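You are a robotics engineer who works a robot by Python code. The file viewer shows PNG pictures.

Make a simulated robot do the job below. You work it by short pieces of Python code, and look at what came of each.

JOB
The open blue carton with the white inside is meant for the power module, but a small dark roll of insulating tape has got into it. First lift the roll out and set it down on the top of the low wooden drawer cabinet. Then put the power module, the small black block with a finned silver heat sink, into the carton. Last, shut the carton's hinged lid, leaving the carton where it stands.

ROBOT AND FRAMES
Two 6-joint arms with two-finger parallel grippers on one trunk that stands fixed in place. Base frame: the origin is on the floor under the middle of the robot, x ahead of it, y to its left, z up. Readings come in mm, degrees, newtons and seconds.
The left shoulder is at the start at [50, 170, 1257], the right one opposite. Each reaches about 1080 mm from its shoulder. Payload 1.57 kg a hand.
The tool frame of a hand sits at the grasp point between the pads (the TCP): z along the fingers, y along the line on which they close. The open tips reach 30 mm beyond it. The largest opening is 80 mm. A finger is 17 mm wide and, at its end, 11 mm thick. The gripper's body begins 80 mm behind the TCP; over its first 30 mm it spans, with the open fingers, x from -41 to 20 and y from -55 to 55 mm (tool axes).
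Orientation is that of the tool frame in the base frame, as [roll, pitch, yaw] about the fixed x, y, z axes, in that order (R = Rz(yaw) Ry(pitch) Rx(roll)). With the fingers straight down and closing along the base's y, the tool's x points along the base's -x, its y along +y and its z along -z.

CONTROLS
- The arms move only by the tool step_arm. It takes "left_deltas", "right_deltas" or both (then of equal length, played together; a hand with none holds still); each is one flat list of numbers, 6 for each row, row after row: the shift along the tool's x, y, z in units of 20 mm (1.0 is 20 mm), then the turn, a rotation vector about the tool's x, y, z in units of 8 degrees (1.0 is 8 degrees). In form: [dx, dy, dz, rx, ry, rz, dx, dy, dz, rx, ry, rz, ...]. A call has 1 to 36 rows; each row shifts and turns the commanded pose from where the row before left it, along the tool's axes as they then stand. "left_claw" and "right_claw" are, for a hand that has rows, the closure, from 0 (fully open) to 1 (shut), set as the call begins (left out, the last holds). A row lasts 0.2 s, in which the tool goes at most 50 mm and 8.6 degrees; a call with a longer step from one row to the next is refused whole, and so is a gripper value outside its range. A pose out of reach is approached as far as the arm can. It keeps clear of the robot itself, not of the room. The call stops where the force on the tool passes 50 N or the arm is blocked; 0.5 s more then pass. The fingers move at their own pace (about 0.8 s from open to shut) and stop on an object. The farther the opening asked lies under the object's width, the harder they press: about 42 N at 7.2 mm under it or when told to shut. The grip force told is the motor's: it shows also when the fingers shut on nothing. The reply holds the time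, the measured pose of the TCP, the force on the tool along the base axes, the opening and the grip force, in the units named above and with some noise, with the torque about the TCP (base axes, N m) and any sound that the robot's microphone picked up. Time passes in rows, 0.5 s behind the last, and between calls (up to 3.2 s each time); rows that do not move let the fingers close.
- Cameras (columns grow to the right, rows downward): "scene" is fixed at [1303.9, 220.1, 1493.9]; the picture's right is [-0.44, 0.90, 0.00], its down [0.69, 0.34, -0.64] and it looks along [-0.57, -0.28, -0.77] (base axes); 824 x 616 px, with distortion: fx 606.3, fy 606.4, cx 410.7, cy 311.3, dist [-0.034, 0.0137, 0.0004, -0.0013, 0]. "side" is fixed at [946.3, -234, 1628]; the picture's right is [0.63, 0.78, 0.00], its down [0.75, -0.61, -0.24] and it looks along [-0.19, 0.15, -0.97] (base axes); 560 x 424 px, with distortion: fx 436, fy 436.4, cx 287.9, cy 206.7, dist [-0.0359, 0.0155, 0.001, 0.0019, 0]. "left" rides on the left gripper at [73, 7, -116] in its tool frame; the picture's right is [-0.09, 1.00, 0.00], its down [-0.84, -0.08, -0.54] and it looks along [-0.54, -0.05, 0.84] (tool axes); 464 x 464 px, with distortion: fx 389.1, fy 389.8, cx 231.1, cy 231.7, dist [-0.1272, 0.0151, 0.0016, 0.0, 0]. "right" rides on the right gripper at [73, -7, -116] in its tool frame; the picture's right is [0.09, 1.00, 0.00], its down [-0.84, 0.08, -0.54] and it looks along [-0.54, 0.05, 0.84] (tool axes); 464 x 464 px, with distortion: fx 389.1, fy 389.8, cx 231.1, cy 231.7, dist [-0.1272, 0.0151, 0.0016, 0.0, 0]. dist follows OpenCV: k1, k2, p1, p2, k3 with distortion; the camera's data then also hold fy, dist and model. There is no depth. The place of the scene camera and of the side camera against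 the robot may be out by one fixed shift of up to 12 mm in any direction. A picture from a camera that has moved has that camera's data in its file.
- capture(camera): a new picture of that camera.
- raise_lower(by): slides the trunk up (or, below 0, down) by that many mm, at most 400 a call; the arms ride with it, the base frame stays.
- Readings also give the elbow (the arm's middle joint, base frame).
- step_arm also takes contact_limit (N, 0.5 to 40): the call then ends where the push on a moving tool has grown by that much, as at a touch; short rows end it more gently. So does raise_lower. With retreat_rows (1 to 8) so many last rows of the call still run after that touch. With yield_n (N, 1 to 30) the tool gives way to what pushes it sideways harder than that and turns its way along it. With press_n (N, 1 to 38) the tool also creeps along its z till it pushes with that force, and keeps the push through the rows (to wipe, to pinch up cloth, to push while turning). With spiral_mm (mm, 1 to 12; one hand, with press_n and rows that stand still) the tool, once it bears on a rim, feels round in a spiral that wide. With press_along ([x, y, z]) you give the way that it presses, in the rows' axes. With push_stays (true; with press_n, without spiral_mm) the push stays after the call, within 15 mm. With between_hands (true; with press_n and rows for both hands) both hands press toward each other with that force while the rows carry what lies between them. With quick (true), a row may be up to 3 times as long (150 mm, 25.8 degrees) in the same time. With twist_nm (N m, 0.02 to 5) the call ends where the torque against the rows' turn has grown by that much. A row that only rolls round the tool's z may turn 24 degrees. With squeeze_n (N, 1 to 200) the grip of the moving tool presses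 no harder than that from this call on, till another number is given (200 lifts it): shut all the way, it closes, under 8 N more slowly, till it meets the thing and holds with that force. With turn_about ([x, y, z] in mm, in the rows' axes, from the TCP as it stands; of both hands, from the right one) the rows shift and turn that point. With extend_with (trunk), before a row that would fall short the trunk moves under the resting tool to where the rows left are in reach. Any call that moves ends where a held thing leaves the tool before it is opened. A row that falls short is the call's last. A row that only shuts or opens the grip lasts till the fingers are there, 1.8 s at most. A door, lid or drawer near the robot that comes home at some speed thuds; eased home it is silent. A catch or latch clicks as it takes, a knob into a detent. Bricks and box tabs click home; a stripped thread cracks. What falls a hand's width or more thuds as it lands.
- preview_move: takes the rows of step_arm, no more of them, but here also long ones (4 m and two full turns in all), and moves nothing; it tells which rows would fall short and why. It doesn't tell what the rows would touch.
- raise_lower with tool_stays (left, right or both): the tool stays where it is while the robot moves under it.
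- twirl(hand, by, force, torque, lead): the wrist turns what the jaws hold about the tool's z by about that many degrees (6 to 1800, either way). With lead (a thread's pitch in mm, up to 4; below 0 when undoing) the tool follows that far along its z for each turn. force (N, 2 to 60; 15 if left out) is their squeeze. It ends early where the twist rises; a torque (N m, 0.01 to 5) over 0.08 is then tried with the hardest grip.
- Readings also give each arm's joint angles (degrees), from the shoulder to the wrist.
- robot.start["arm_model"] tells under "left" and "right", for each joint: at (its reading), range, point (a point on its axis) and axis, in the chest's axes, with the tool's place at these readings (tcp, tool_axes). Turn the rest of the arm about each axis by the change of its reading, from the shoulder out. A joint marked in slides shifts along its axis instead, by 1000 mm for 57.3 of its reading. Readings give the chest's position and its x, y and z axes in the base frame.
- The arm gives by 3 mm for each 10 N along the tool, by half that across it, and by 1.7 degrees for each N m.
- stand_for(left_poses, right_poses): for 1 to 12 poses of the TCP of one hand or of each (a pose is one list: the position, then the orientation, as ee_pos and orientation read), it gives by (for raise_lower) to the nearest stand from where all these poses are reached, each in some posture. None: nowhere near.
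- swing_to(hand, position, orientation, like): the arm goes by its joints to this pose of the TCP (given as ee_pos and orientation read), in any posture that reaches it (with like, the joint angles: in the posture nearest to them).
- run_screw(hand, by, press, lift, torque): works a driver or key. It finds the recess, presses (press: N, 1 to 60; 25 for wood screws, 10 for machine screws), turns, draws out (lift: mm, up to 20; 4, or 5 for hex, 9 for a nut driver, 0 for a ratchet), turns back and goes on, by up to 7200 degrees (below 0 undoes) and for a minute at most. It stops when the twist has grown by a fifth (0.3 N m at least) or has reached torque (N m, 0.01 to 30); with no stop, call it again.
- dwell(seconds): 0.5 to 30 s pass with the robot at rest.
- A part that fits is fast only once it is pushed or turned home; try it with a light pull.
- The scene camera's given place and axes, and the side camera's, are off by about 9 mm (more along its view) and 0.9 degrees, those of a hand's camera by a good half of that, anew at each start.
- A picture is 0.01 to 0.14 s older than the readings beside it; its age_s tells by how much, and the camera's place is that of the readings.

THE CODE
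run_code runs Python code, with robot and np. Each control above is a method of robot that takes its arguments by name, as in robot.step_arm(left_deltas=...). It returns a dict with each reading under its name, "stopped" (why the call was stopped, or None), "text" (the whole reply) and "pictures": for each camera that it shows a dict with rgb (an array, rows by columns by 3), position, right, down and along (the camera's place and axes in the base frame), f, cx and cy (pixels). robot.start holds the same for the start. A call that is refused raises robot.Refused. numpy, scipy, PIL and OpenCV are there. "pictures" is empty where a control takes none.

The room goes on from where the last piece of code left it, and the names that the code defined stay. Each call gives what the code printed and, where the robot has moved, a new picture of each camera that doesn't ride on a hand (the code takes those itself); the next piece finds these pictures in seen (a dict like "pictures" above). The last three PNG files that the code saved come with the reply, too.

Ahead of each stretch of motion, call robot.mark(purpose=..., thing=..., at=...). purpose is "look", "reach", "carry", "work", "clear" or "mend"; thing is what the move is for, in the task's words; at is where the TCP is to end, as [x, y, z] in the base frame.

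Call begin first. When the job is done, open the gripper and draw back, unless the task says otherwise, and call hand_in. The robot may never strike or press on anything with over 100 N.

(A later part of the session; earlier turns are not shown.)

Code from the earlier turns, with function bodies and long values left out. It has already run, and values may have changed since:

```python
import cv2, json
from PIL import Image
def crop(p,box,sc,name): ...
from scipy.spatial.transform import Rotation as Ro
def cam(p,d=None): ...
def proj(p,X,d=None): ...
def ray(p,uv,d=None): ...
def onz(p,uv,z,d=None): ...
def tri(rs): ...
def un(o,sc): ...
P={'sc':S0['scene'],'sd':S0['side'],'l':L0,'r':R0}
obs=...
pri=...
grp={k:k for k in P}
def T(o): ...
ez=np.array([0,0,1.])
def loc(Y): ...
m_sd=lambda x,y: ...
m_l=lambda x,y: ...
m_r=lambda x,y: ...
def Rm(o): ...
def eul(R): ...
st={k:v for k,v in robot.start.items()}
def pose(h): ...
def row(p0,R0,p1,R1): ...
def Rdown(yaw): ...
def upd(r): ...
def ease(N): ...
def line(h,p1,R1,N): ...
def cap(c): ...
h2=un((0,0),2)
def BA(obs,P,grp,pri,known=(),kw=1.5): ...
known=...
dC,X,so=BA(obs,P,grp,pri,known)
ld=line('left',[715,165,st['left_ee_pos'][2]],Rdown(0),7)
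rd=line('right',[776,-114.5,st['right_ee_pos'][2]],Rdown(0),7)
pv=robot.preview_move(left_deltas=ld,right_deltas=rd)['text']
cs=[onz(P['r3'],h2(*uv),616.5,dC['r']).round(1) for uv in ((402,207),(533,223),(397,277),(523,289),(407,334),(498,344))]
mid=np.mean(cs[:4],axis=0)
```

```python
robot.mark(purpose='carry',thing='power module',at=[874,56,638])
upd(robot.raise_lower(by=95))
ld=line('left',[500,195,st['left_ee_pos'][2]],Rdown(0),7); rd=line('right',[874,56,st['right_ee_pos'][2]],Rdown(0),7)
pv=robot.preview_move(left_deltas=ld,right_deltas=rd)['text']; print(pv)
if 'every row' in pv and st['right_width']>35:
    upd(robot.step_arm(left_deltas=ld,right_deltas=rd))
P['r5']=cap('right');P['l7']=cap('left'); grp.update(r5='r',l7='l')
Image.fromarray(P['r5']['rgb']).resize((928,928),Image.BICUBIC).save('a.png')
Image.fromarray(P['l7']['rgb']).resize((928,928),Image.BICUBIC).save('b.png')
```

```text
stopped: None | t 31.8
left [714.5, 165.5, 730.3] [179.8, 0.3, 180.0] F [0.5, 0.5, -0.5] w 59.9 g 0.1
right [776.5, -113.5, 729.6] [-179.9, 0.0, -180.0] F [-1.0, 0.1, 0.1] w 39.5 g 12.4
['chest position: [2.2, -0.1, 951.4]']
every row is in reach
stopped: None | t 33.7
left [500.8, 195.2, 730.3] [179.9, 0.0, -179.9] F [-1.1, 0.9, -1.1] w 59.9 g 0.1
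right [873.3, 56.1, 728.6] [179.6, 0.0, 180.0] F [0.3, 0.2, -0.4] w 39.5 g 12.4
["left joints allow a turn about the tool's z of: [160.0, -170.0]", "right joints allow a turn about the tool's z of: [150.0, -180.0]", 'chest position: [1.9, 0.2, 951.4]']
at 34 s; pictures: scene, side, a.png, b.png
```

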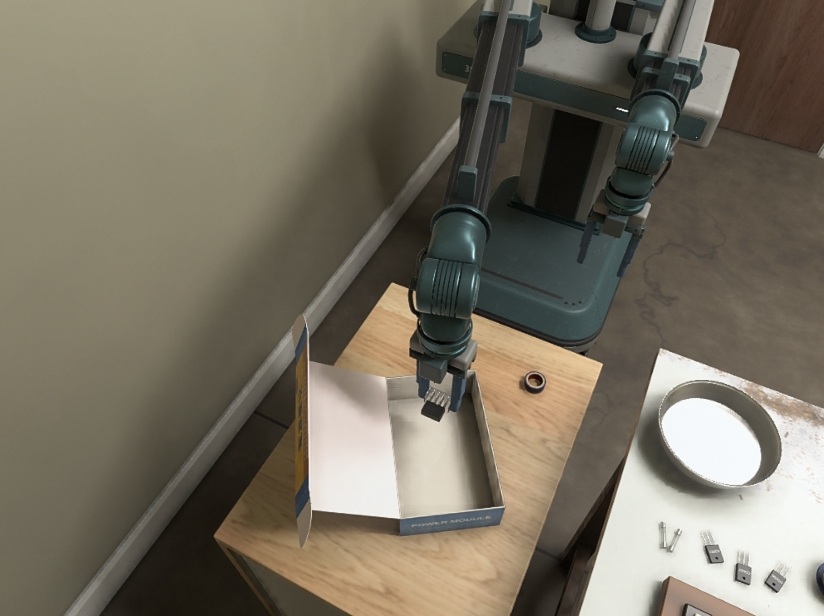

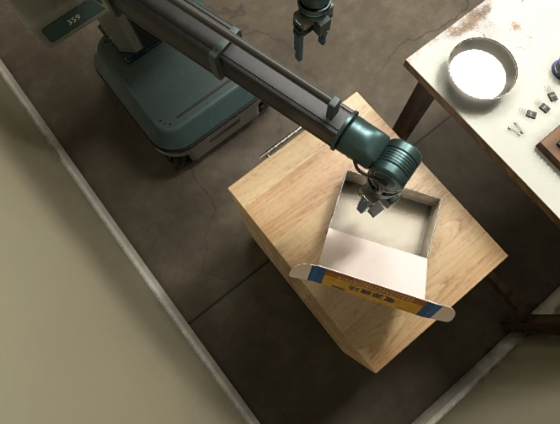

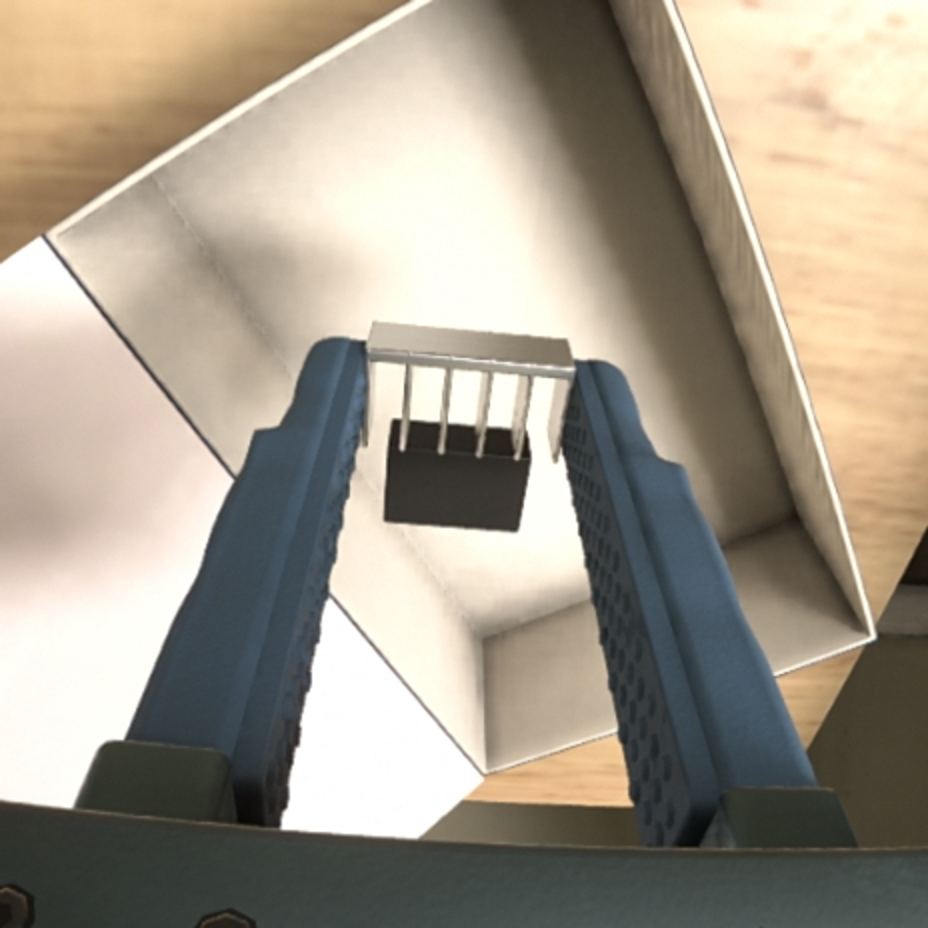

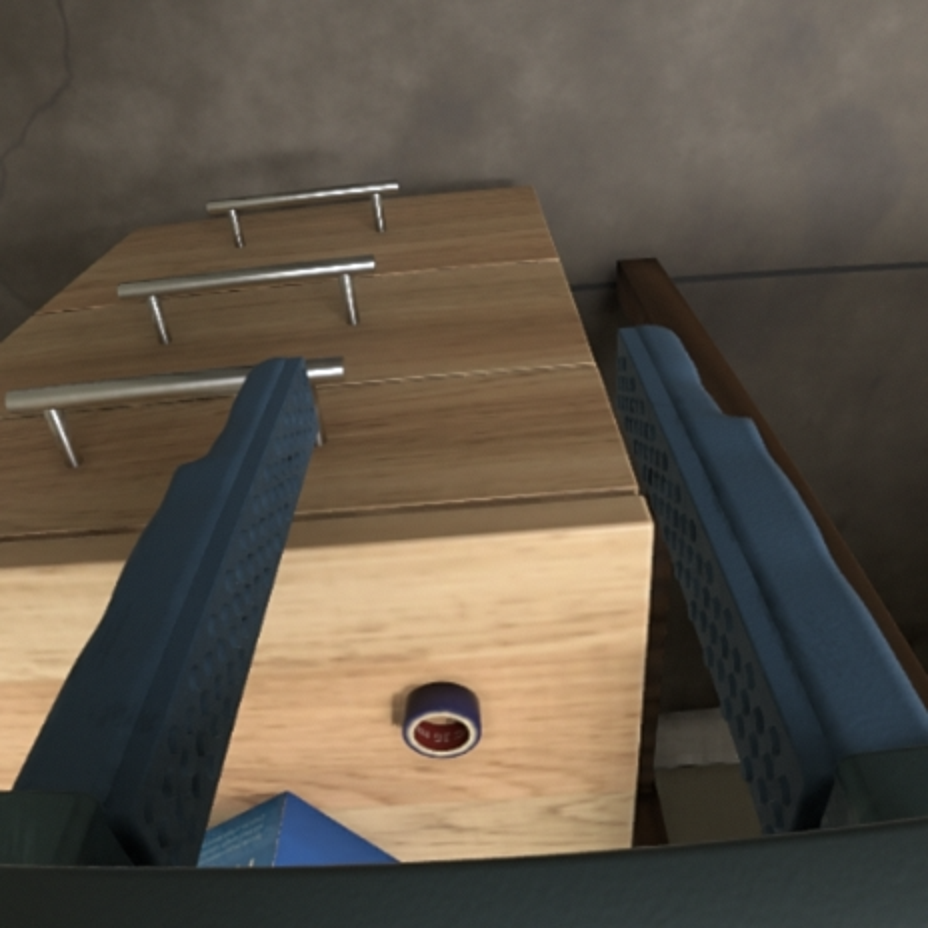

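```python
upd(robot.raise_lower(by=-91.5,contact_limit=3))
if st['right_ee_pos'][2]<641:
    robot.mark(purpose='clear',thing='power module',at=[874,56,725])
    upd(robot.step_arm(right_deltas=[0]*6,right_claw=0.3))
P['r6']=cap('right'); grp.update(r6='r')
Image.fromarray(P['r6']['rgb']).resize((928,928),Image.BICUBIC).save('a.png')
```

```text
stopped: None | t 39.9
left [500.9, 194.0, 639.7] [179.9, 0.0, -179.9] F [0.3, 0.1, 0.5] w 59.9 g 0.1
right [872.4, 55.9, 638.9] [179.6, 0.0, 180.0] F [-0.5, 0.6, 0.0] w 39.5 g 12.3
['chest position: [0.9, -0.1, 860.3]']
stopped: None | t 40.7
left [500.9, 194.0, 639.7] [179.9, 0.0, -179.9] F [-1.2, -0.6, -0.6] w 59.9 g 0.0
right [872.7, 56.1, 638.9] [-179.9, 0.1, 179.9] F [0.2, -0.1, 0.4] w 56.2 g 0.1
["right joints allow a turn about the tool's z of: [150.0, -180.0]", 'chest position: [0.9, -0.1, 860.3]']
at 41 s; pictures: scene, side, a.png
```

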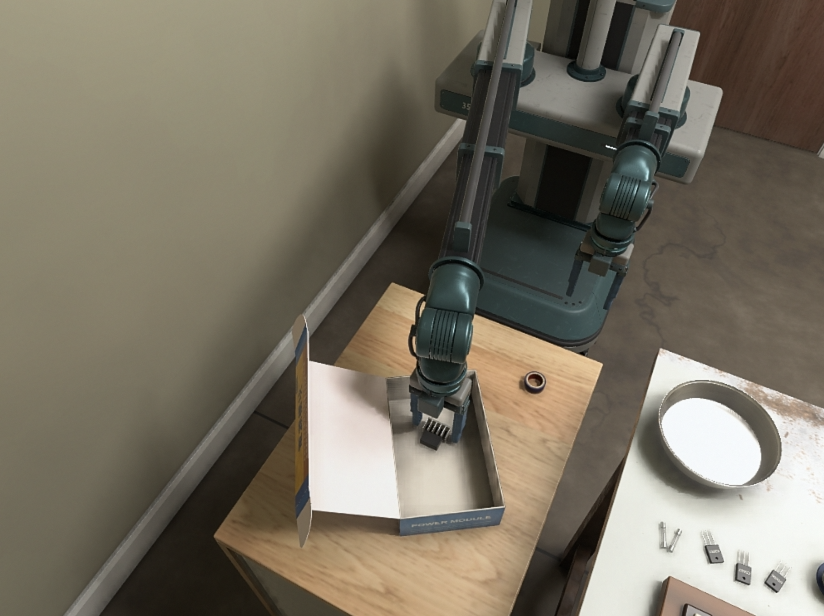

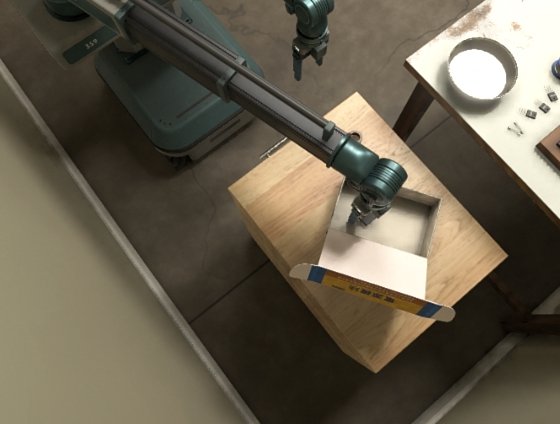

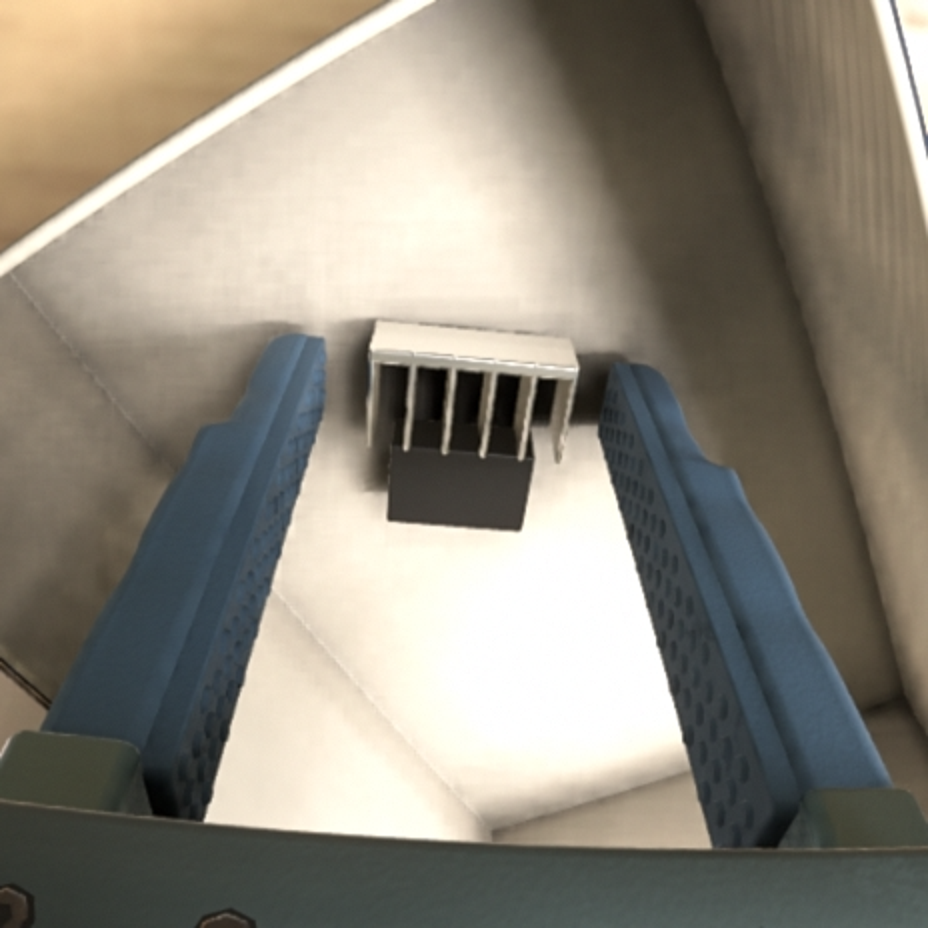

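```python
obs['C'].update(r5=h2(45,235)); obs['D'].update(r5=h2(485,777)); obs['B'].update(r5=h2(876,637)); obs['A'].update(l5=h2(185,549)); obs['A0'].update(l5=h2(238,430),l6=h2(153,617),l7=h2(286,792)); obs['K2'].update(l7=h2(653,522))
dC,X,so=BA(obs,P,grp,pri,known)
for k in X: print(k,X[k].round(1),max(np.abs(proj(P[c],X[k],dC[grp[c]])[0]-uv).max().round(1) for c,uv in obs[k].items()))
H=(X['C']+X['D'])/2; u=(X['D']-X['C']+X['B']-X['A']); u[2]=0; u/=np.linalg.norm(u); n=np.cross(ez,u); B=np.array([u,n,ez]).T
print(H,u,loc(X['E']),loc(X['F']),loc(X['A']),loc(X['B']),loc(X['C']))
def LF(th):
    t=np.radians(th); return B@np.array([[1,0,0],[0,np.cos(t),np.sin(t)],[0,-np.sin(t),np.cos(t)]]).T   # u, e(radial), m(outer)
def outline(th,Lr=146,fl=66,fa=90):
    F=LF(th); c,s=np.cos(np.radians(fa)),np.sin(np.radians(fa))
    lid=np.array([[-112.5,0,0],[-112.5,Lr,0],[112.5,Lr,0],[112.5,0,0]])
    fp=np.array([[a,Lr+b*c,-b*s] for a,b in [(-112.5,0),(-172,0),(-172,fl),(-112.5,fl),(112.5,fl),(172,fl),(172,0),(112.5,0)]])
    return [H+lid@F.T,H+fp@F.T]
def over(p,d,polys,box,sc,col=(255,0,0)):
    a=np.array(Image.fromarray(p['rgb']).crop(box).resize(((box[2]-box[0])*sc,(box[3]-box[1])*sc),Image.BICUBIC))
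    for pl_ in polys:
        pts=np.vstack([np.linspace(x,y,12) for x,y in zip(pl_,np.roll(pl_,-1,0))])
        R_,t_,_,_=cam(p,d); Yc=(pts-t_)@R_.T; ok=(Yc[:,2]>20)&(np.hypot(Yc[:,0],Yc[:,1])<1.1*Yc[:,2])
        q=((proj(p,pts,d)-box[:2]+.5)*sc)
        for i in range(len(q)-1):
            if ok[i] and ok[i+1]: cv2.line(a,tuple(int(v) for v in q[i]),tuple(int(v) for v in q[i+1]),col,1,cv2.LINE_AA)
    return a
o=outline(149.5)
Image.fromarray(np.hstack([over(P['sc'],dC['sc'],o,(270,290,430,560),4),over(P['sd'],dC['sd'],o,(270,130,475,400),4)])).save('a.png')
Image.fromarray(over(P['r'],dC['r'],o,(220,200,464,464),4)).save('b.png')
Image.fromarray(over(P['l1'],dC['l'],o,(0,0,300,320),3)).save('c.png')
```

```text
A [776.6  76.7 672.4] 1.2
B [965.1 200.4 673. ] 1.4
C [856.5 -43.4 673.3] 0.9
D [1045.2   80.2  673.3] 1.2
F [1115.9  -24.6  746.1] 1.4
A0 [776.6  76.7 604.5] 1.7
K1 [ 617.9 -159.3  603.4] 0.3
K2 [617.5 258.6 603. ] 0.7
K3 [1165.9 -159.6  603.3] 0.5
K4 [1166.6  259.1  603.2] 1.2
roll [910.4  77.7 623. ] 0.7
T1 [676.6 321.6 761.9] 0.3
E [ 926.  -149.8  748.4] 0.2
Din [1041.9   79.6  605.3] 1.7
bfr [ 803.2 -129.   616.8] 1.1
bfl [ 803.8 -100.5  616.3] 0.6
[950.85191522  18.39496333 673.25630921] [0.83609769 0.54858059 0.        ] [-113.1 -127.    75.1] [ 114.5 -126.5   72.9] [-113.7  144.3   -0.8] [111.7 144.4  -0.3] [-112.8    0.     0. ]
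at 41 s; pictures: a.png, b.png, c.png
```

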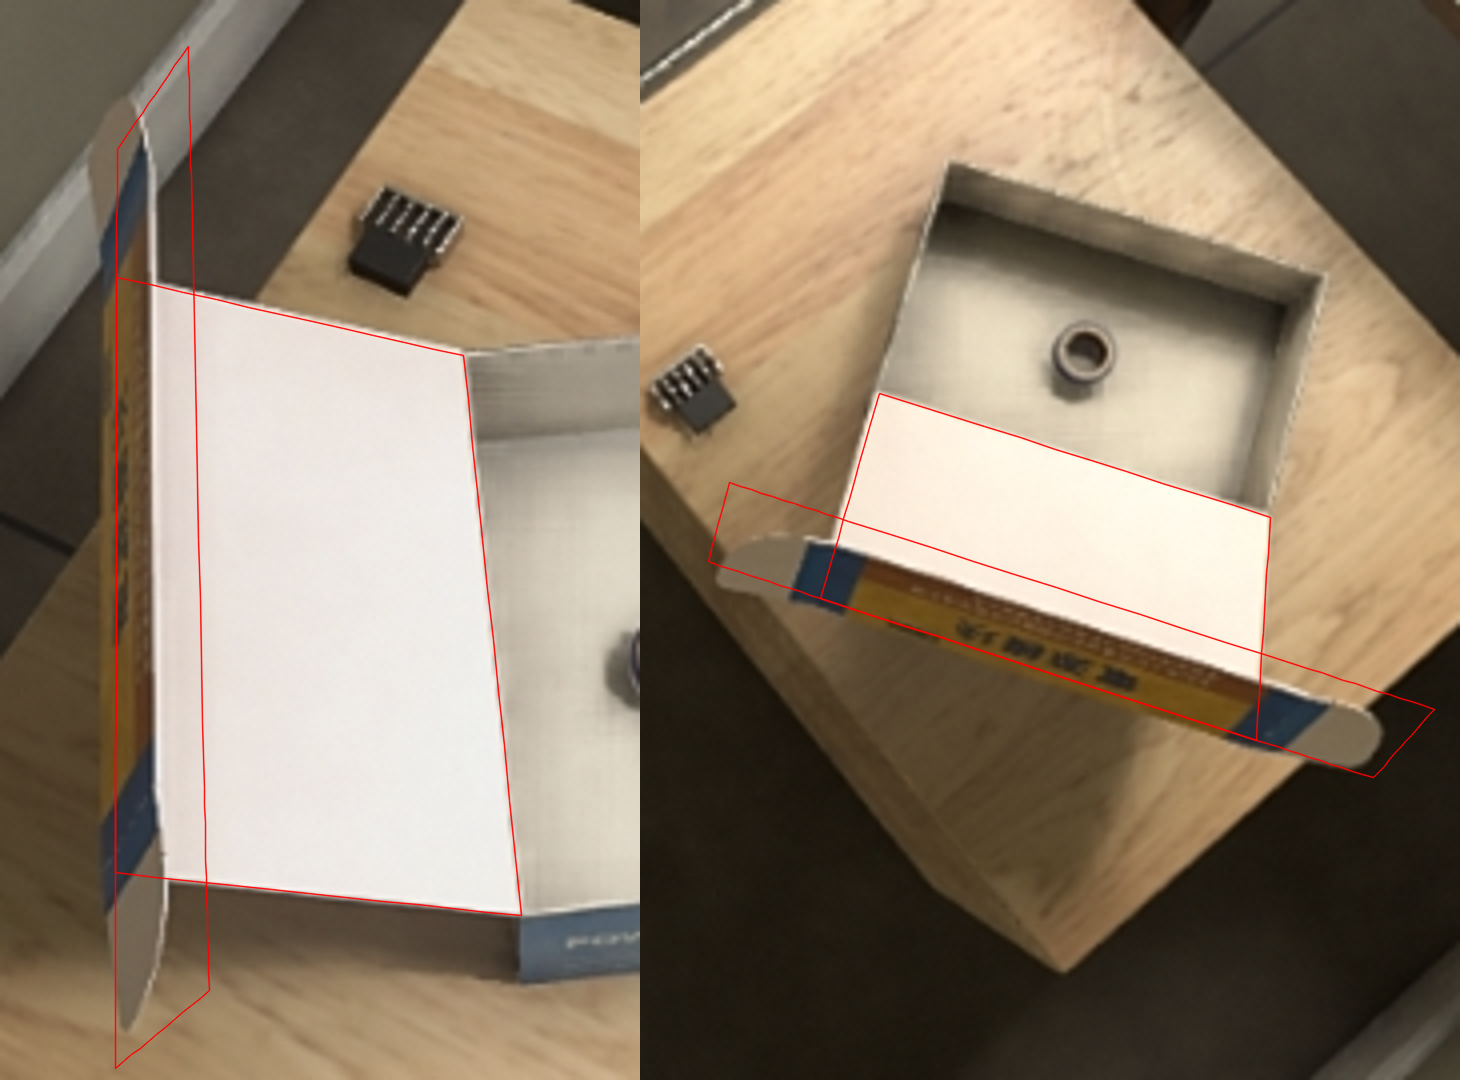

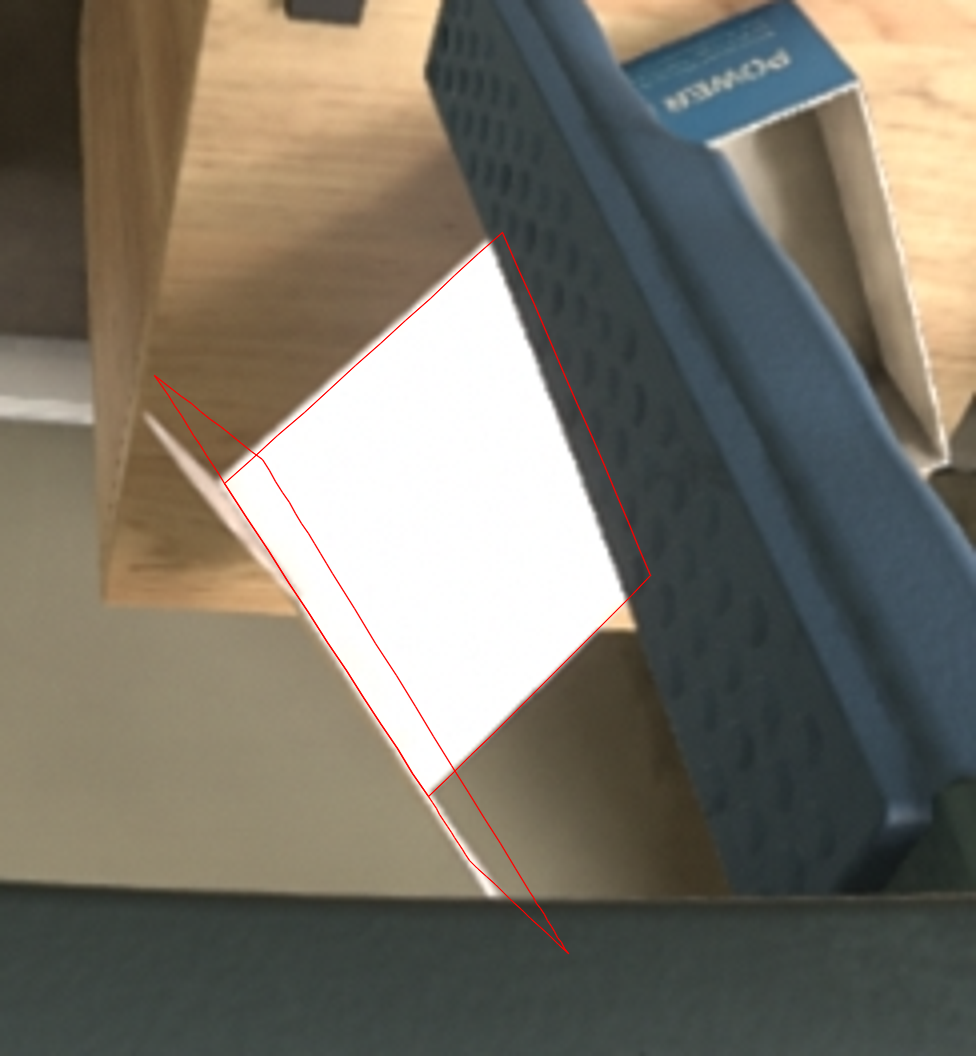

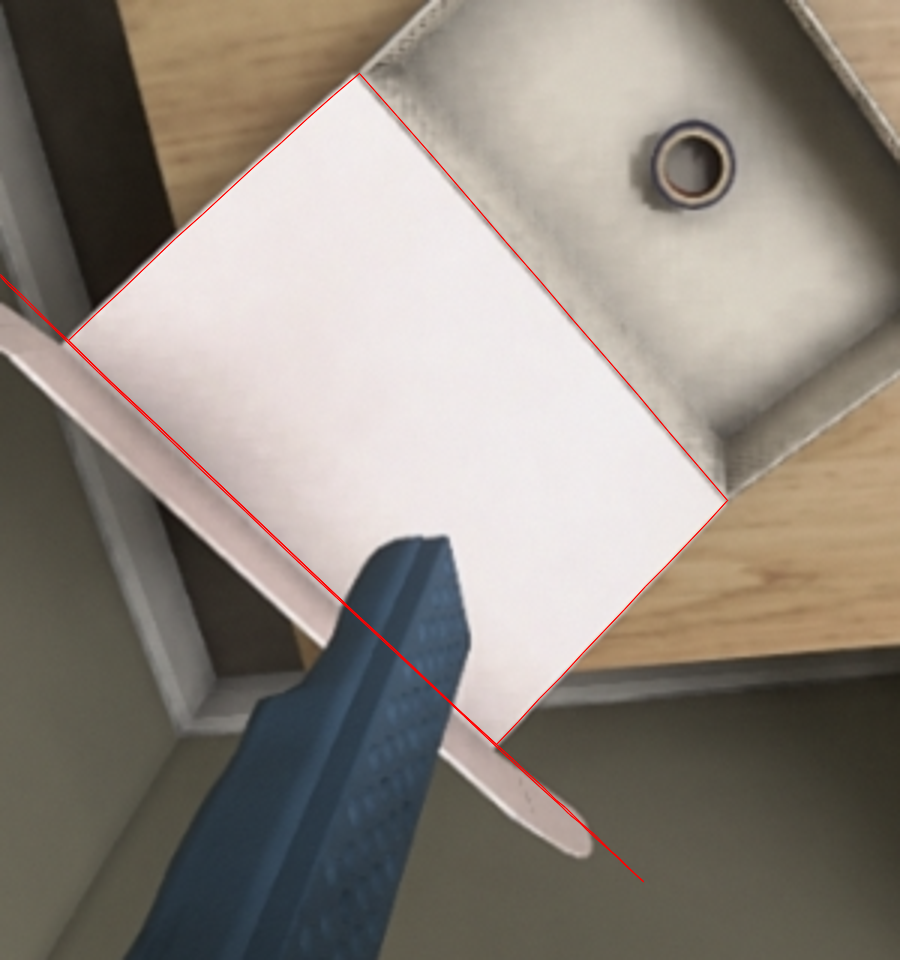

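```python
TH0=149.7; LW=251.0; ZW=790.0
def boxpts(lo,hi,s=4):
    g=[np.linspace(a,b,max(2,int(np.ceil((b-a)/s))+1)) for a,b in zip(lo,hi)]
    G=np.stack(np.meshgrid(*g,indexing='ij'),-1).reshape(-1,3)
    return G[(np.isclose(G,lo)|np.isclose(G,hi)).any(1)]
def grip(w):
    fi=np.vstack([boxpts([-8.5,w/2,-5],[8.5,w/2+12,30],2),boxpts([-10,w/2,-80],[10,w/2+18,-5],3)])
    return {'inner':fi,'outer':fi*[1,-1,1],'body':np.vstack([boxpts([-41,-57,-110],[20,57,-80]),boxpts([-48,-52,-275],[48,52,-110],8)]),'cam':boxpts([40,-32,-140],[97,18,-95],6)}
def dbox(Q,lo,hi):
    d=np.maximum(np.array(lo)-Q,Q-np.array(hi)); return np.linalg.norm(np.maximum(d,0),axis=1)+np.minimum(d.max(1),0)
def clear(p,R,w,th):
    out={}
    fa=np.radians(78); Ff=np.array([[1,0,0],[0,np.cos(fa),-np.sin(fa)],[0,np.sin(fa),np.cos(fa)]]).T
    for k,G in grip(w).items():
        W=p+G@R.T; Q=(W-H)@LF(th); Qb=(W-H)@B; Qf=(Q-[0,147,0])@Ff
        walls=min(dbox(Qb,[-113.5,0,-70],[-111,144.5,0]).min(),dbox(Qb,[-113,0,-70],[113,2.5,0]).min(),dbox(Qb,[-113,142,-70],[113,144.5,0]).min())
        out[k]=[dbox(Q,[-113.5,0,0],[113.5,147,2]).min(),dbox(Qf,[-173,0,0],[173,66,2]).min(),walls,W[:,2].min()-603]
    return out
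def fmt(c): return ' '.join(k+str([int(round(x)) for x in v]) for k,v in c.items())
def forkpose(th,ut,r,w,psi=0,gap=0,zw=None):
    # the outer finger's pad just touches the lid's outside (gap 0); ut,r: its tip's place on the lid
    zw=ZW if zw is None else zw
    F=LF(th); m=F[:,2]; mo=0; y=-m
    for it in range(30):
        Q=H+F@[ut,r,2+gap+mo]; tip=Q+y*w/2
        sp=(zw-tip[2])/LW; cp=np.sqrt(1-sp**2)
        d=cp*(np.cos(np.radians(psi))*u+np.sin(np.radians(psi))*n)-sp*ez
        y=-m-d*(-m@d); y/=np.linalg.norm(y)
        mo=max(0,(d@m)/(d@u)*max(0,ut+113.5))
    return tip-30*d,np.array([np.cross(y,d),y,d]).T
for th in (149.7,140,130,115,100,90,75,60,45,30,20):
    p,R=forkpose(th,-80,115,28); print(th,p.round(),round(np.degrees(np.arcsin(-R[2,2])),1),fmt(clear(p,R,28,th)))
for th,ut in ((30,-85),(20,-92),(15,-97),(10,-98),(5,-98),(0,-98)):
    p,R=forkpose(th,ut,115,52); print(th,p.round(),round(np.degrees(np.arcsin(-R[2,2])),1),fmt(clear(p,R,52,th)))
```

```text
149.7 [ 914. -121.  742.] 12.5 inner[19, 19, 108, 140] outer[0, 12, 107, 107] body[72, 1, 132, 95] cam[94, 68, 105, 84]
140 [ 906. -110.  758.] 8.4 inner[22, 20, 109, 155] outer[0, 13, 107, 125] body[73, 6, 131, 101] cam[94, 70, 104, 82]
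130 [896. -97. 770.] 5.1 inner[24, 21, 109, 167] outer[0, 16, 107, 140] body[74, 10, 128, 107] cam[94, 72, 101, 81]
115 [880. -74. 783.] 1.7 inner[26, 25, 109, 177] outer[0, 19, 106, 158] body[76, 15, 125, 118] cam[93, 76, 97, 82]
100 [863. -49. 789.] 0.3 inner[26, 26, 108, 178] outer[0, 22, 105, 170] body[76, 17, 123, 130] cam[92, 78, 94, 85]
90 [852. -32. 788.] 0.4 inner[26, 26, 105, 175] outer[0, 21, 105, 175] body[76, 17, 123, 138] cam[92, 78, 94, 89]
75 [836.  -7. 782.] 2.0 inner[26, 24, 91, 162] outer[0, 19, 103, 173] body[75, 16, 110, 123] cam[93, 76, 96, 84]
60 [821.  15. 770.] 5.3 inner[24, 19, 72, 143] outer[0, 16, 95, 164] body[74, 15, 100, 110] cam[94, 71, 101, 83]
45 [809.  33. 752.] 10.0 inner[22, 13, 51, 119] outer[0, 17, 81, 147] body[73, 15, 94, 98] cam[96, 67, 106, 85]
30 [799.  45. 729.] 16.0 inner[18, 9, 27, 92] outer[0, 20, 61, 125] body[73, 16, 94, 90] cam[97, 67, 109, 89]
20 [795.  51. 713.] 20.5 inner[15, 10, 9, 74] outer[0, 22, 46, 109] body[75, 19, 93, 81] cam[97, 69, 108, 94]
30 [789.  46. 721.] 18.3 inner[42, 12, 5, 73] outer[0, 20, 60, 125] body[78, 22, 101, 86] cam[102, 68, 116, 85]
20 [779.  45. 704.] 22.9 inner[42, 14, -1, 54] outer[0, 23, 42, 109] body[86, 31, 106, 76] cam[109, 76, 121, 90]
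15 [773.  43. 695.] 25.4 inner[43, 16, 4, 44] outer[0, 23, 32, 100] body[92, 38, 109, 72] cam[114, 82, 124, 92]
10 [772.  42. 687.] 27.9 inner[43, 18, 8, 35] outer[0, 24, 24, 91] body[94, 42, 107, 68] cam[114, 86, 122, 96]
5 [772.  41. 678.] 30.4 inner[42, 20, 10, 27] outer[0, 24, 16, 82] body[95, 45, 103, 65] cam[113, 91, 118, 99]
0 [773.  39. 670.] 33.0 inner[42, 24, 13, 19] outer[0, 24, 9, 72] body[97, 48, 98, 62] cam[112, 96, 113, 103]
at 41 s; pictures: none, as the robot has not moved
```

```python
from scipy.interpolate import PchipInterpolator as Pc
def rows_of(ps): return [float(x) for a,b in zip(ps[:-1],ps[1:]) for x in row(*a,*b)]
def steps(rs):
    a=np.array(rs).reshape(-1,6); return (np.linalg.norm(a[:,:3],axis=1)*20).round(),(np.linalg.norm(a[:,3:],axis=1)*8).round(1)
pI,RI=forkpose(TH0,-90,108,28,gap=9)
print(pI,eul(RI),fmt(clear(pI,RI,28,TH0)))
p0,R0_=pose('right'); zw0=p0[2]+221
tip0=p0+30*R0_[:,2]; tipP=pI+30*RI[:,2]-u*102
dI=RI[:,2]; az=np.degrees(np.arctan2(dI[1],dI[0])); tilt=np.degrees(np.arccos(-dI[2]))
def Rat(az,tilt,roll): return Ro.from_euler('z',az,degrees=True).as_matrix()@Ro.from_euler('y',-tilt,degrees=True).as_matrix()@Rdown(0)@Ro.from_euler('z',roll,degrees=True).as_matrix()
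roll=np.degrees(Ro.from_matrix(Rat(az,tilt,0).T@RI).as_rotvec())[2]; print(az,tilt,roll,tipP,loc(tip0))
ks=[0,1,4,7,11,15,18]
t0=loc(tip0); tP=loc(tipP)
K=np.array([[t0[0],t0[1],0,0,0],[t0[0],t0[1],0,5,0],[t0[0],t0[1],0,29,0],[t0[0]-8,t0[1]-4,4,51,3],[-115,35,17,67,25],[-182,-50,29,75,49],[tP[0],tP[1],az,tilt,roll]])
f=Pc(ks,K)
def kp(k):
    R=Rat(*k[2:]); tip=H+B@[k[0],k[1],0]; tip[2]=zw0+LW*R[2,2]; return tip-30*R[:,2],R
ps=[(p0,R0_)]+[kp(f(i)) for i in range(1,19)]
for i,(p,R) in enumerate(ps): print(i,p.round(),fmt(clear(p,R,56,TH0)))
for dz in (20,40,60,70): print(fmt(clear(ps[-1][0]-[0,0,dz],ps[-1][1],56,TH0)))
rs=rows_of(ps); print(steps(rs)); print(robot.preview_move(right_deltas=rs)['text'])
```

```text
[ 905.68572981 -124.01218587  732.88644875] [107.3621755   29.9995977  132.15460941] inner[11, 24, 99, 129] outer[9, 18, 101, 96] body[79, 5, 133, 91] cam[103, 77, 113, 79]
33.269689638201264 75.02293583662097 58.83018417762467 [ 844.6346131  -164.06905714  725.13347799] [-44.6  74.3 -64.4]
0 [873.  56. 639.] inner[92, 217, 24, 6] outer[31, 159, 28, 6] body[42, 111, 46, 116] cam[93, 179, 60, 131]
1 [870.  56. 640.] inner[95, 222, 21, 6] outer[33, 163, 28, 6] body[48, 120, 45, 115] cam[95, 187, 54, 123]
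2 [866.  56. 644.] inner[98, 228, 17, 10] outer[37, 169, 22, 10] body[58, 132, 45, 115] cam[100, 198, 47, 113]
3 [862.  56. 653.] inner[100, 234, 13, 19] outer[39, 175, 16, 19] body[72, 144, 48, 118] cam[109, 211, 46, 105]
4 [858.  56. 667.] inner[98, 238, 12, 33] outer[40, 180, 15, 33] body[85, 152, 54, 124] cam[119, 220, 50, 100]
5 [854.  55. 683.] inner[94, 236, 16, 51] outer[38, 178, 18, 51] body[98, 155, 62, 132] cam[128, 224, 57, 98]
6 [849.  51. 703.] inner[94, 227, 30, 73] outer[38, 172, 27, 72] body[110, 156, 73, 142] cam[136, 223, 66, 99]
7 [845.  47. 721.] inner[98, 219, 42, 93] outer[44, 165, 38, 91] body[119, 155, 84, 148] cam[143, 220, 75, 101]
8 [838.  37. 736.] inner[102, 209, 58, 112] outer[49, 155, 44, 106] body[127, 150, 97, 151] cam[148, 213, 86, 104]
9 [828.  19. 750.] inner[104, 195, 74, 130] outer[55, 143, 49, 118] body[136, 138, 114, 152] cam[154, 205, 102, 106]
10 [818.  -2. 763.] inner[107, 179, 81, 148] outer[59, 130, 58, 128] body[147, 125, 135, 152] cam[163, 196, 121, 110]
11 [809. -24. 774.] inner[111, 163, 93, 163] outer[63, 116, 69, 136] body[157, 115, 154, 153] cam[173, 189, 141, 114]
12 [803. -50. 783.] inner[115, 142, 107, 177] outer[69, 97, 83, 144] body[168, 109, 173, 155] cam[183, 180, 162, 120]
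13 [798. -82. 793.] inner[119, 117, 125, 191] outer[78, 76, 102, 151] body[181, 109, 191, 157] cam[197, 172, 187, 127]
14 [ 797. -114.  800.] inner[123, 90, 141, 202] outer[86, 54, 122, 156] body[191, 116, 210, 159] cam[209, 167, 208, 134]
15 [ 801. -137.  803.] inner[122, 68, 153, 207] outer[88, 39, 137, 157] body[194, 119, 222, 160] cam[215, 163, 219, 139]
16 [ 807. -154.  803.] inner[118, 51, 159, 209] outer[87, 30, 145, 156] body[194, 120, 229, 160] cam[216, 158, 224, 143]
17 [ 814. -168.  803.] inner[114, 36, 167, 210] outer[86, 24, 154, 155] body[195, 121, 236, 161] cam[216, 153, 229, 147]
18 [ 820. -180.  803.] inner[109, 24, 173, 211] outer[85, 21, 161, 155] body[195, 121, 242, 161] cam[216, 149, 232, 149]
inner[96, 22, 157, 191] outer[81, 22, 151, 135] body[190, 116, 232, 141] cam[212, 149, 225, 129]
inner[85, 28, 143, 171] outer[80, 26, 142, 115] body[185, 111, 224, 121] cam[208, 151, 219, 109]
inner[76, 34, 129, 151] outer[83, 39, 135, 95] body[180, 106, 215, 101] cam[204, 154, 214, 89]
inner[72, 37, 123, 141] outer[85, 48, 133, 85] body[177, 105, 211, 91] cam[202, 155, 211, 79]
(array([ 3.,  6., 10., 14., 17., 20., 19., 19., 25., 27., 26., 29., 34.,
       32., 24., 18., 16., 14.]), array([4.9, 7.2, 8.5, 8.3, 7.9, 7.8, 6.5, 5.6, 6.5, 7. , 6.6, 6.5, 6.8,
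       6.4, 5. , 3.9, 3.3, 2.5]))
every row is in reach
at 41 s; pictures: scene, side
```

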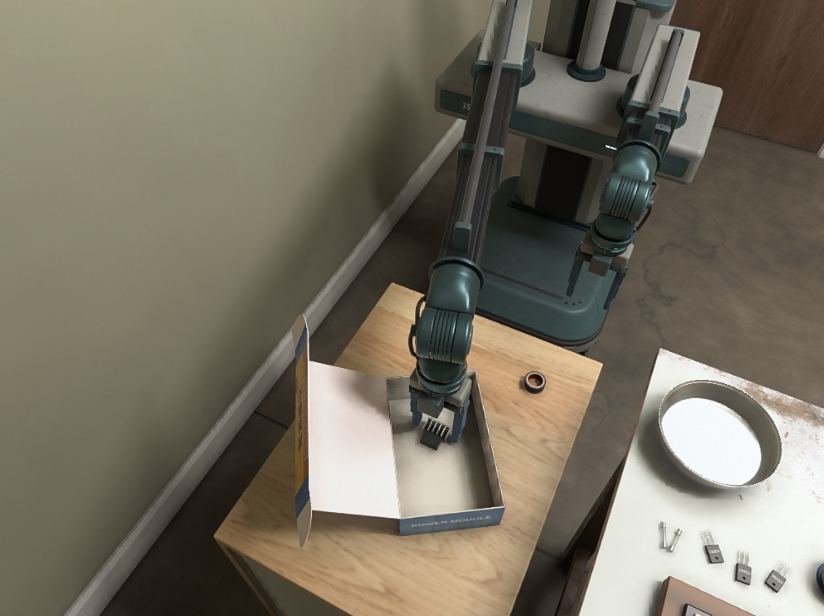

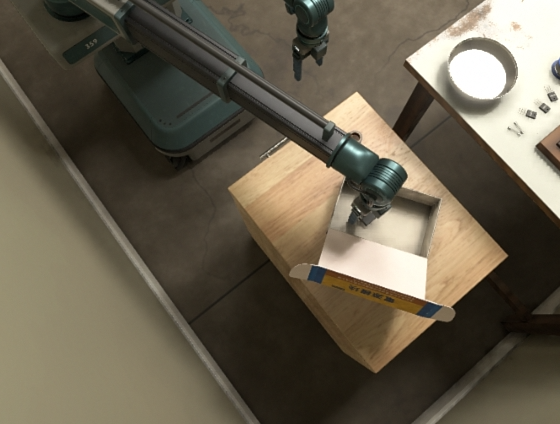

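```python
fx=np.array([u[0],n[0]])
K=np.array([[*t0[:2],0,0,0],[*(t0[:2]+2*fx),0,5,0],[*(t0[:2]+17*fx),0,29,0],[*(t0[:2]+14*fx+[0,3]),4,51,3],[-110,35,17,67,25],[-184,-48,29,74,49],[-197,tP[1],az,tilt,roll]])
f=Pc(ks,K)
ps=[(p0,R0_)]+[kp(f(i)) for i in np.linspace(0,18,20)[1:]]
mins=[round(min(min(v[:3]) for v in clear(p,R,56,TH0).values())) for p,R in ps]; print(mins)
rs=rows_of(ps); pv=robot.preview_move(right_deltas=rs)['text']; print(steps(rs),pv)
if 'every row' in pv and min(mins)>=18:
    robot.mark(purpose='reach',thing="carton's hinged lid",at=pI.round().tolist())
    upd(robot.step_arm(right_deltas=rs))
    print(ps[-1][0],eul(ps[-1][1]),st['right_joint angles'])
    if st['stopped'] is None and np.linalg.norm(pose('right')[0]-ps[-1][0])<6:
        upd(robot.raise_lower(by=ZW-zw0))
    P['r7']=cap('right'); grp['r7']='r'
    Image.fromarray(over(P['r7'],dC['r'],outline(TH0,147,64,78),(0,0,464,464),2)).save('a.png')
```

```text
[24, 22, 20, 20, 21, 22, 28, 38, 46, 52, 55, 60, 64, 69, 73, 54, 42, 35, 30, 28]
(array([ 1.,  4.,  8., 12., 15., 19., 19., 16., 23., 29., 30., 26., 30.,
       32., 30., 22., 18., 16., 14.]), array([4.6, 6.6, 8. , 8. , 7.5, 7.5, 6.7, 5.4, 5.8, 6.5, 6.6, 5.9, 6.2,
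       6.3, 5.7, 4.5, 3.6, 3.1, 2.3])) every row is in reach
stopped: None | t 45.6
left [501.0, 194.3, 639.6] [179.9, 0.0, -179.9] F [-1.1, -0.6, 0.1] w 59.9 g 0.1
right [813.9, -185.3, 800.5] [107.4, 30.0, 132.1] F [0.7, -0.5, 0.2] w 56.2 g 0.0
["right joints allow a turn about the tool's z of: [190.0, -150.0]", 'chest position: [0.6, -0.5, 859.9]']
[ 813.64097307 -184.41777242  802.78644875] [107.3621755   29.9995977  132.15460941] [12.7, 0.0, 5.9, 5.5, 69.7, -47.8, -17.3]
stopped: None | t 47.0
left [500.4, 193.2, 568.7] [179.9, 0.0, -179.9] F [-0.2, -0.4, -0.7] w 59.9 g 0.1
right [814.6, -185.9, 732.9] [107.1, 30.2, 131.9] F [-0.2, -0.1, 0.6] w 56.2 g 0.0
['chest position: [1.1, 0.4, 788.7]']
at 47 s; pictures: scene, side, a.png
```

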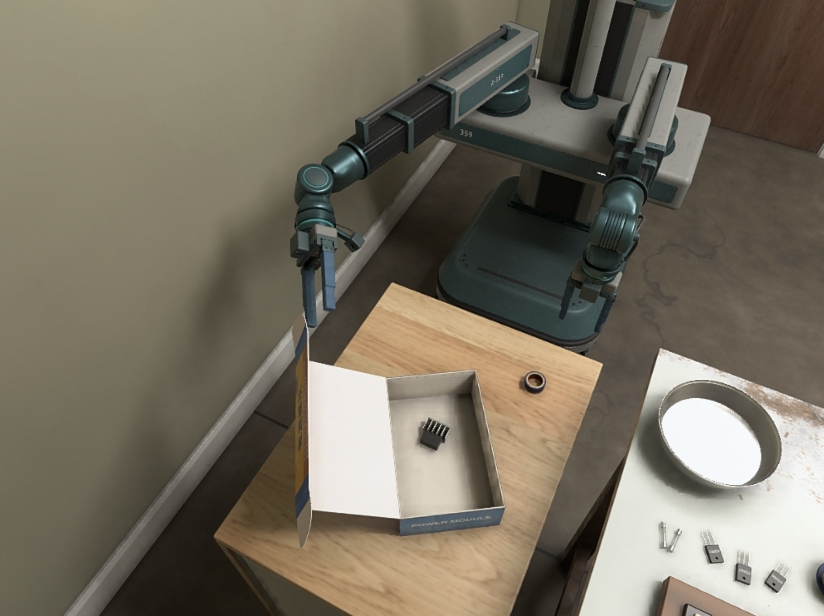

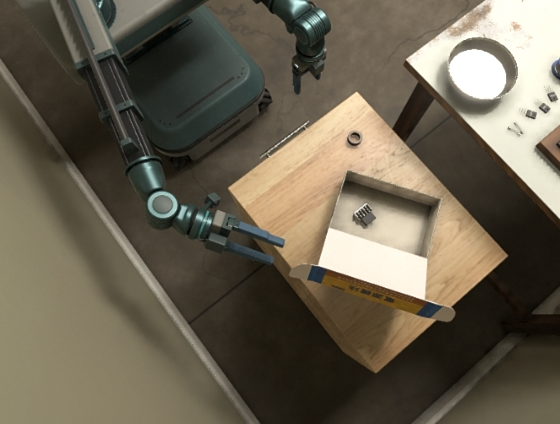

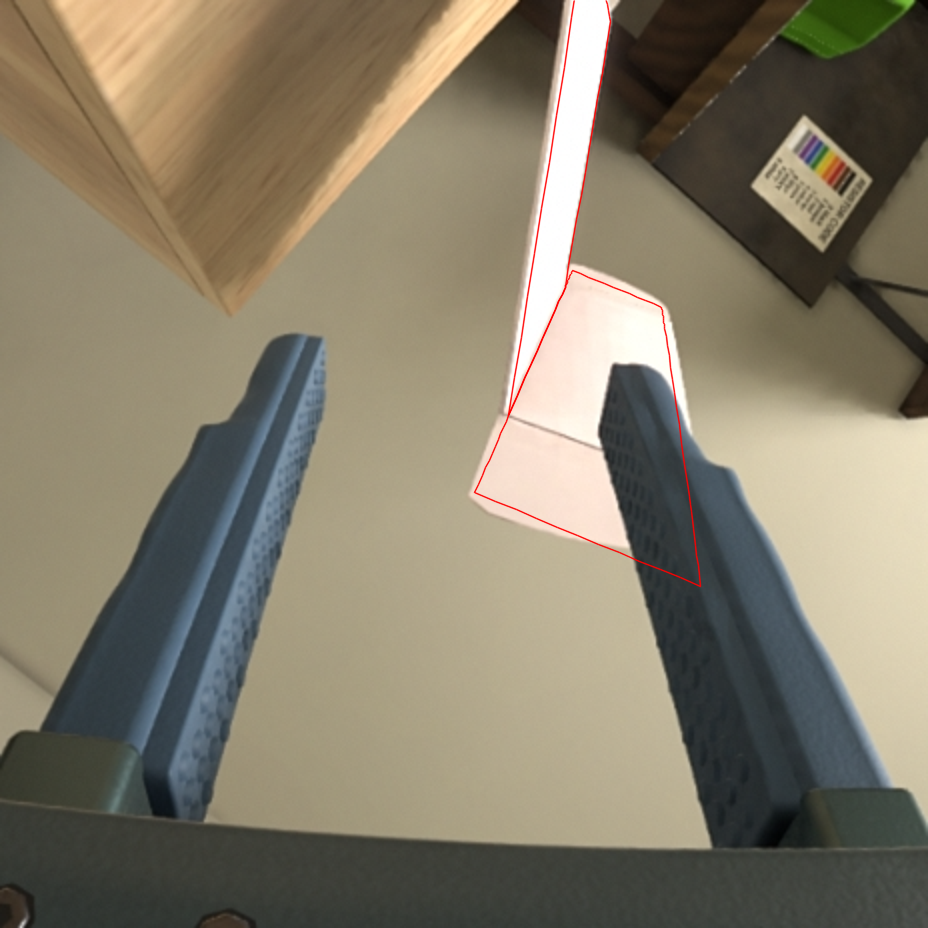

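```python
ref=seen
def arc(th,w=28,gap=0):
    ut=np.interp(th,[0,12,20,35,60,110,150],[-98,-98,-96,-90,-88,-88,-94]); r=np.interp(th,[0,40,70,110,150],[115,110,114,114,104])
    return forkpose(th,ut,r,w,gap=gap)
p0,R0_=pose('right'); print(p0[2]-221*R0_[2,2])
pI,RI=arc(TH0,gap=8)
ins=[(p0+(pI-p0)*s,RI) for s in (.12,.33,.56,.77,.92,1)]
a1=[arc(t) for t in (149.7,146,141.5,136,130,124.5,120)]
print([fmt(clear(*q,28,TH0)) for q in ins[-2:]])
full=[(p0,R0_)]+ins+a1+[arc(t) for t in np.arange(112,20,-8)]+[arc(t,52) for t in (20,10,0)]
pv=robot.preview_move(right_deltas=rows_of(full))['text']; print(pv)
if 'every row' in pv:
    robot.mark(purpose='work',thing="carton's hinged lid",at=arc(0,52)[0].round().tolist())
    upd(robot.step_arm(right_deltas=rows_of([(p0,R0_)]+ins+a1),right_claw=0.65))
    print(a1[-1][0],st['right_joint angles'])
    rim=[np.array([X[k] for k in 'ABDC'])]
    def show(th):
        o=outline(th,147,64,78)+rim
        Image.fromarray(over(cap('right'),dC['r'],o,(0,0,464,464),2)).save('a.png')
        Image.fromarray(np.hstack([over(cap('scene'),dC['sc'],o,(270,270,560,570),3),over(cap('side'),dC['sd'],o,(270,115,480,340),4)])).save('b.png')
    show(120)
```

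```text
789.0630932922979
['inner[13, 29, 96, 129] outer[10, 23, 97, 96] body[90, 18, 139, 91] cam[115, 87, 125, 79]', 'inner[13, 28, 96, 129] outer[8, 22, 97, 96] body[82, 10, 133, 91] cam[107, 82, 117, 79]']
every row is in reach
stopped: None | t 50.1
left [499.4, 194.7, 567.6] [179.9, 0.0, -179.9] F [-0.1, 1.2, -0.8] w 59.9 g 0.2
right [876.6, -83.6, 776.5] [96.1, 59.7, 128.9] F [-0.8, -0.2, 1.0] w 29.4 g 0.1
["right joints allow a turn about the tool's z of: [220.0, -110.0]", 'chest position: [1.2, 0.5, 788.7]']
[876.52989529 -85.33417091 777.18828131] [3.2, 0.0, 7.2, 6.8, 84.9, -36.9, -55.8]
at 50 s; pictures: scene, side, a.png, b.png
```

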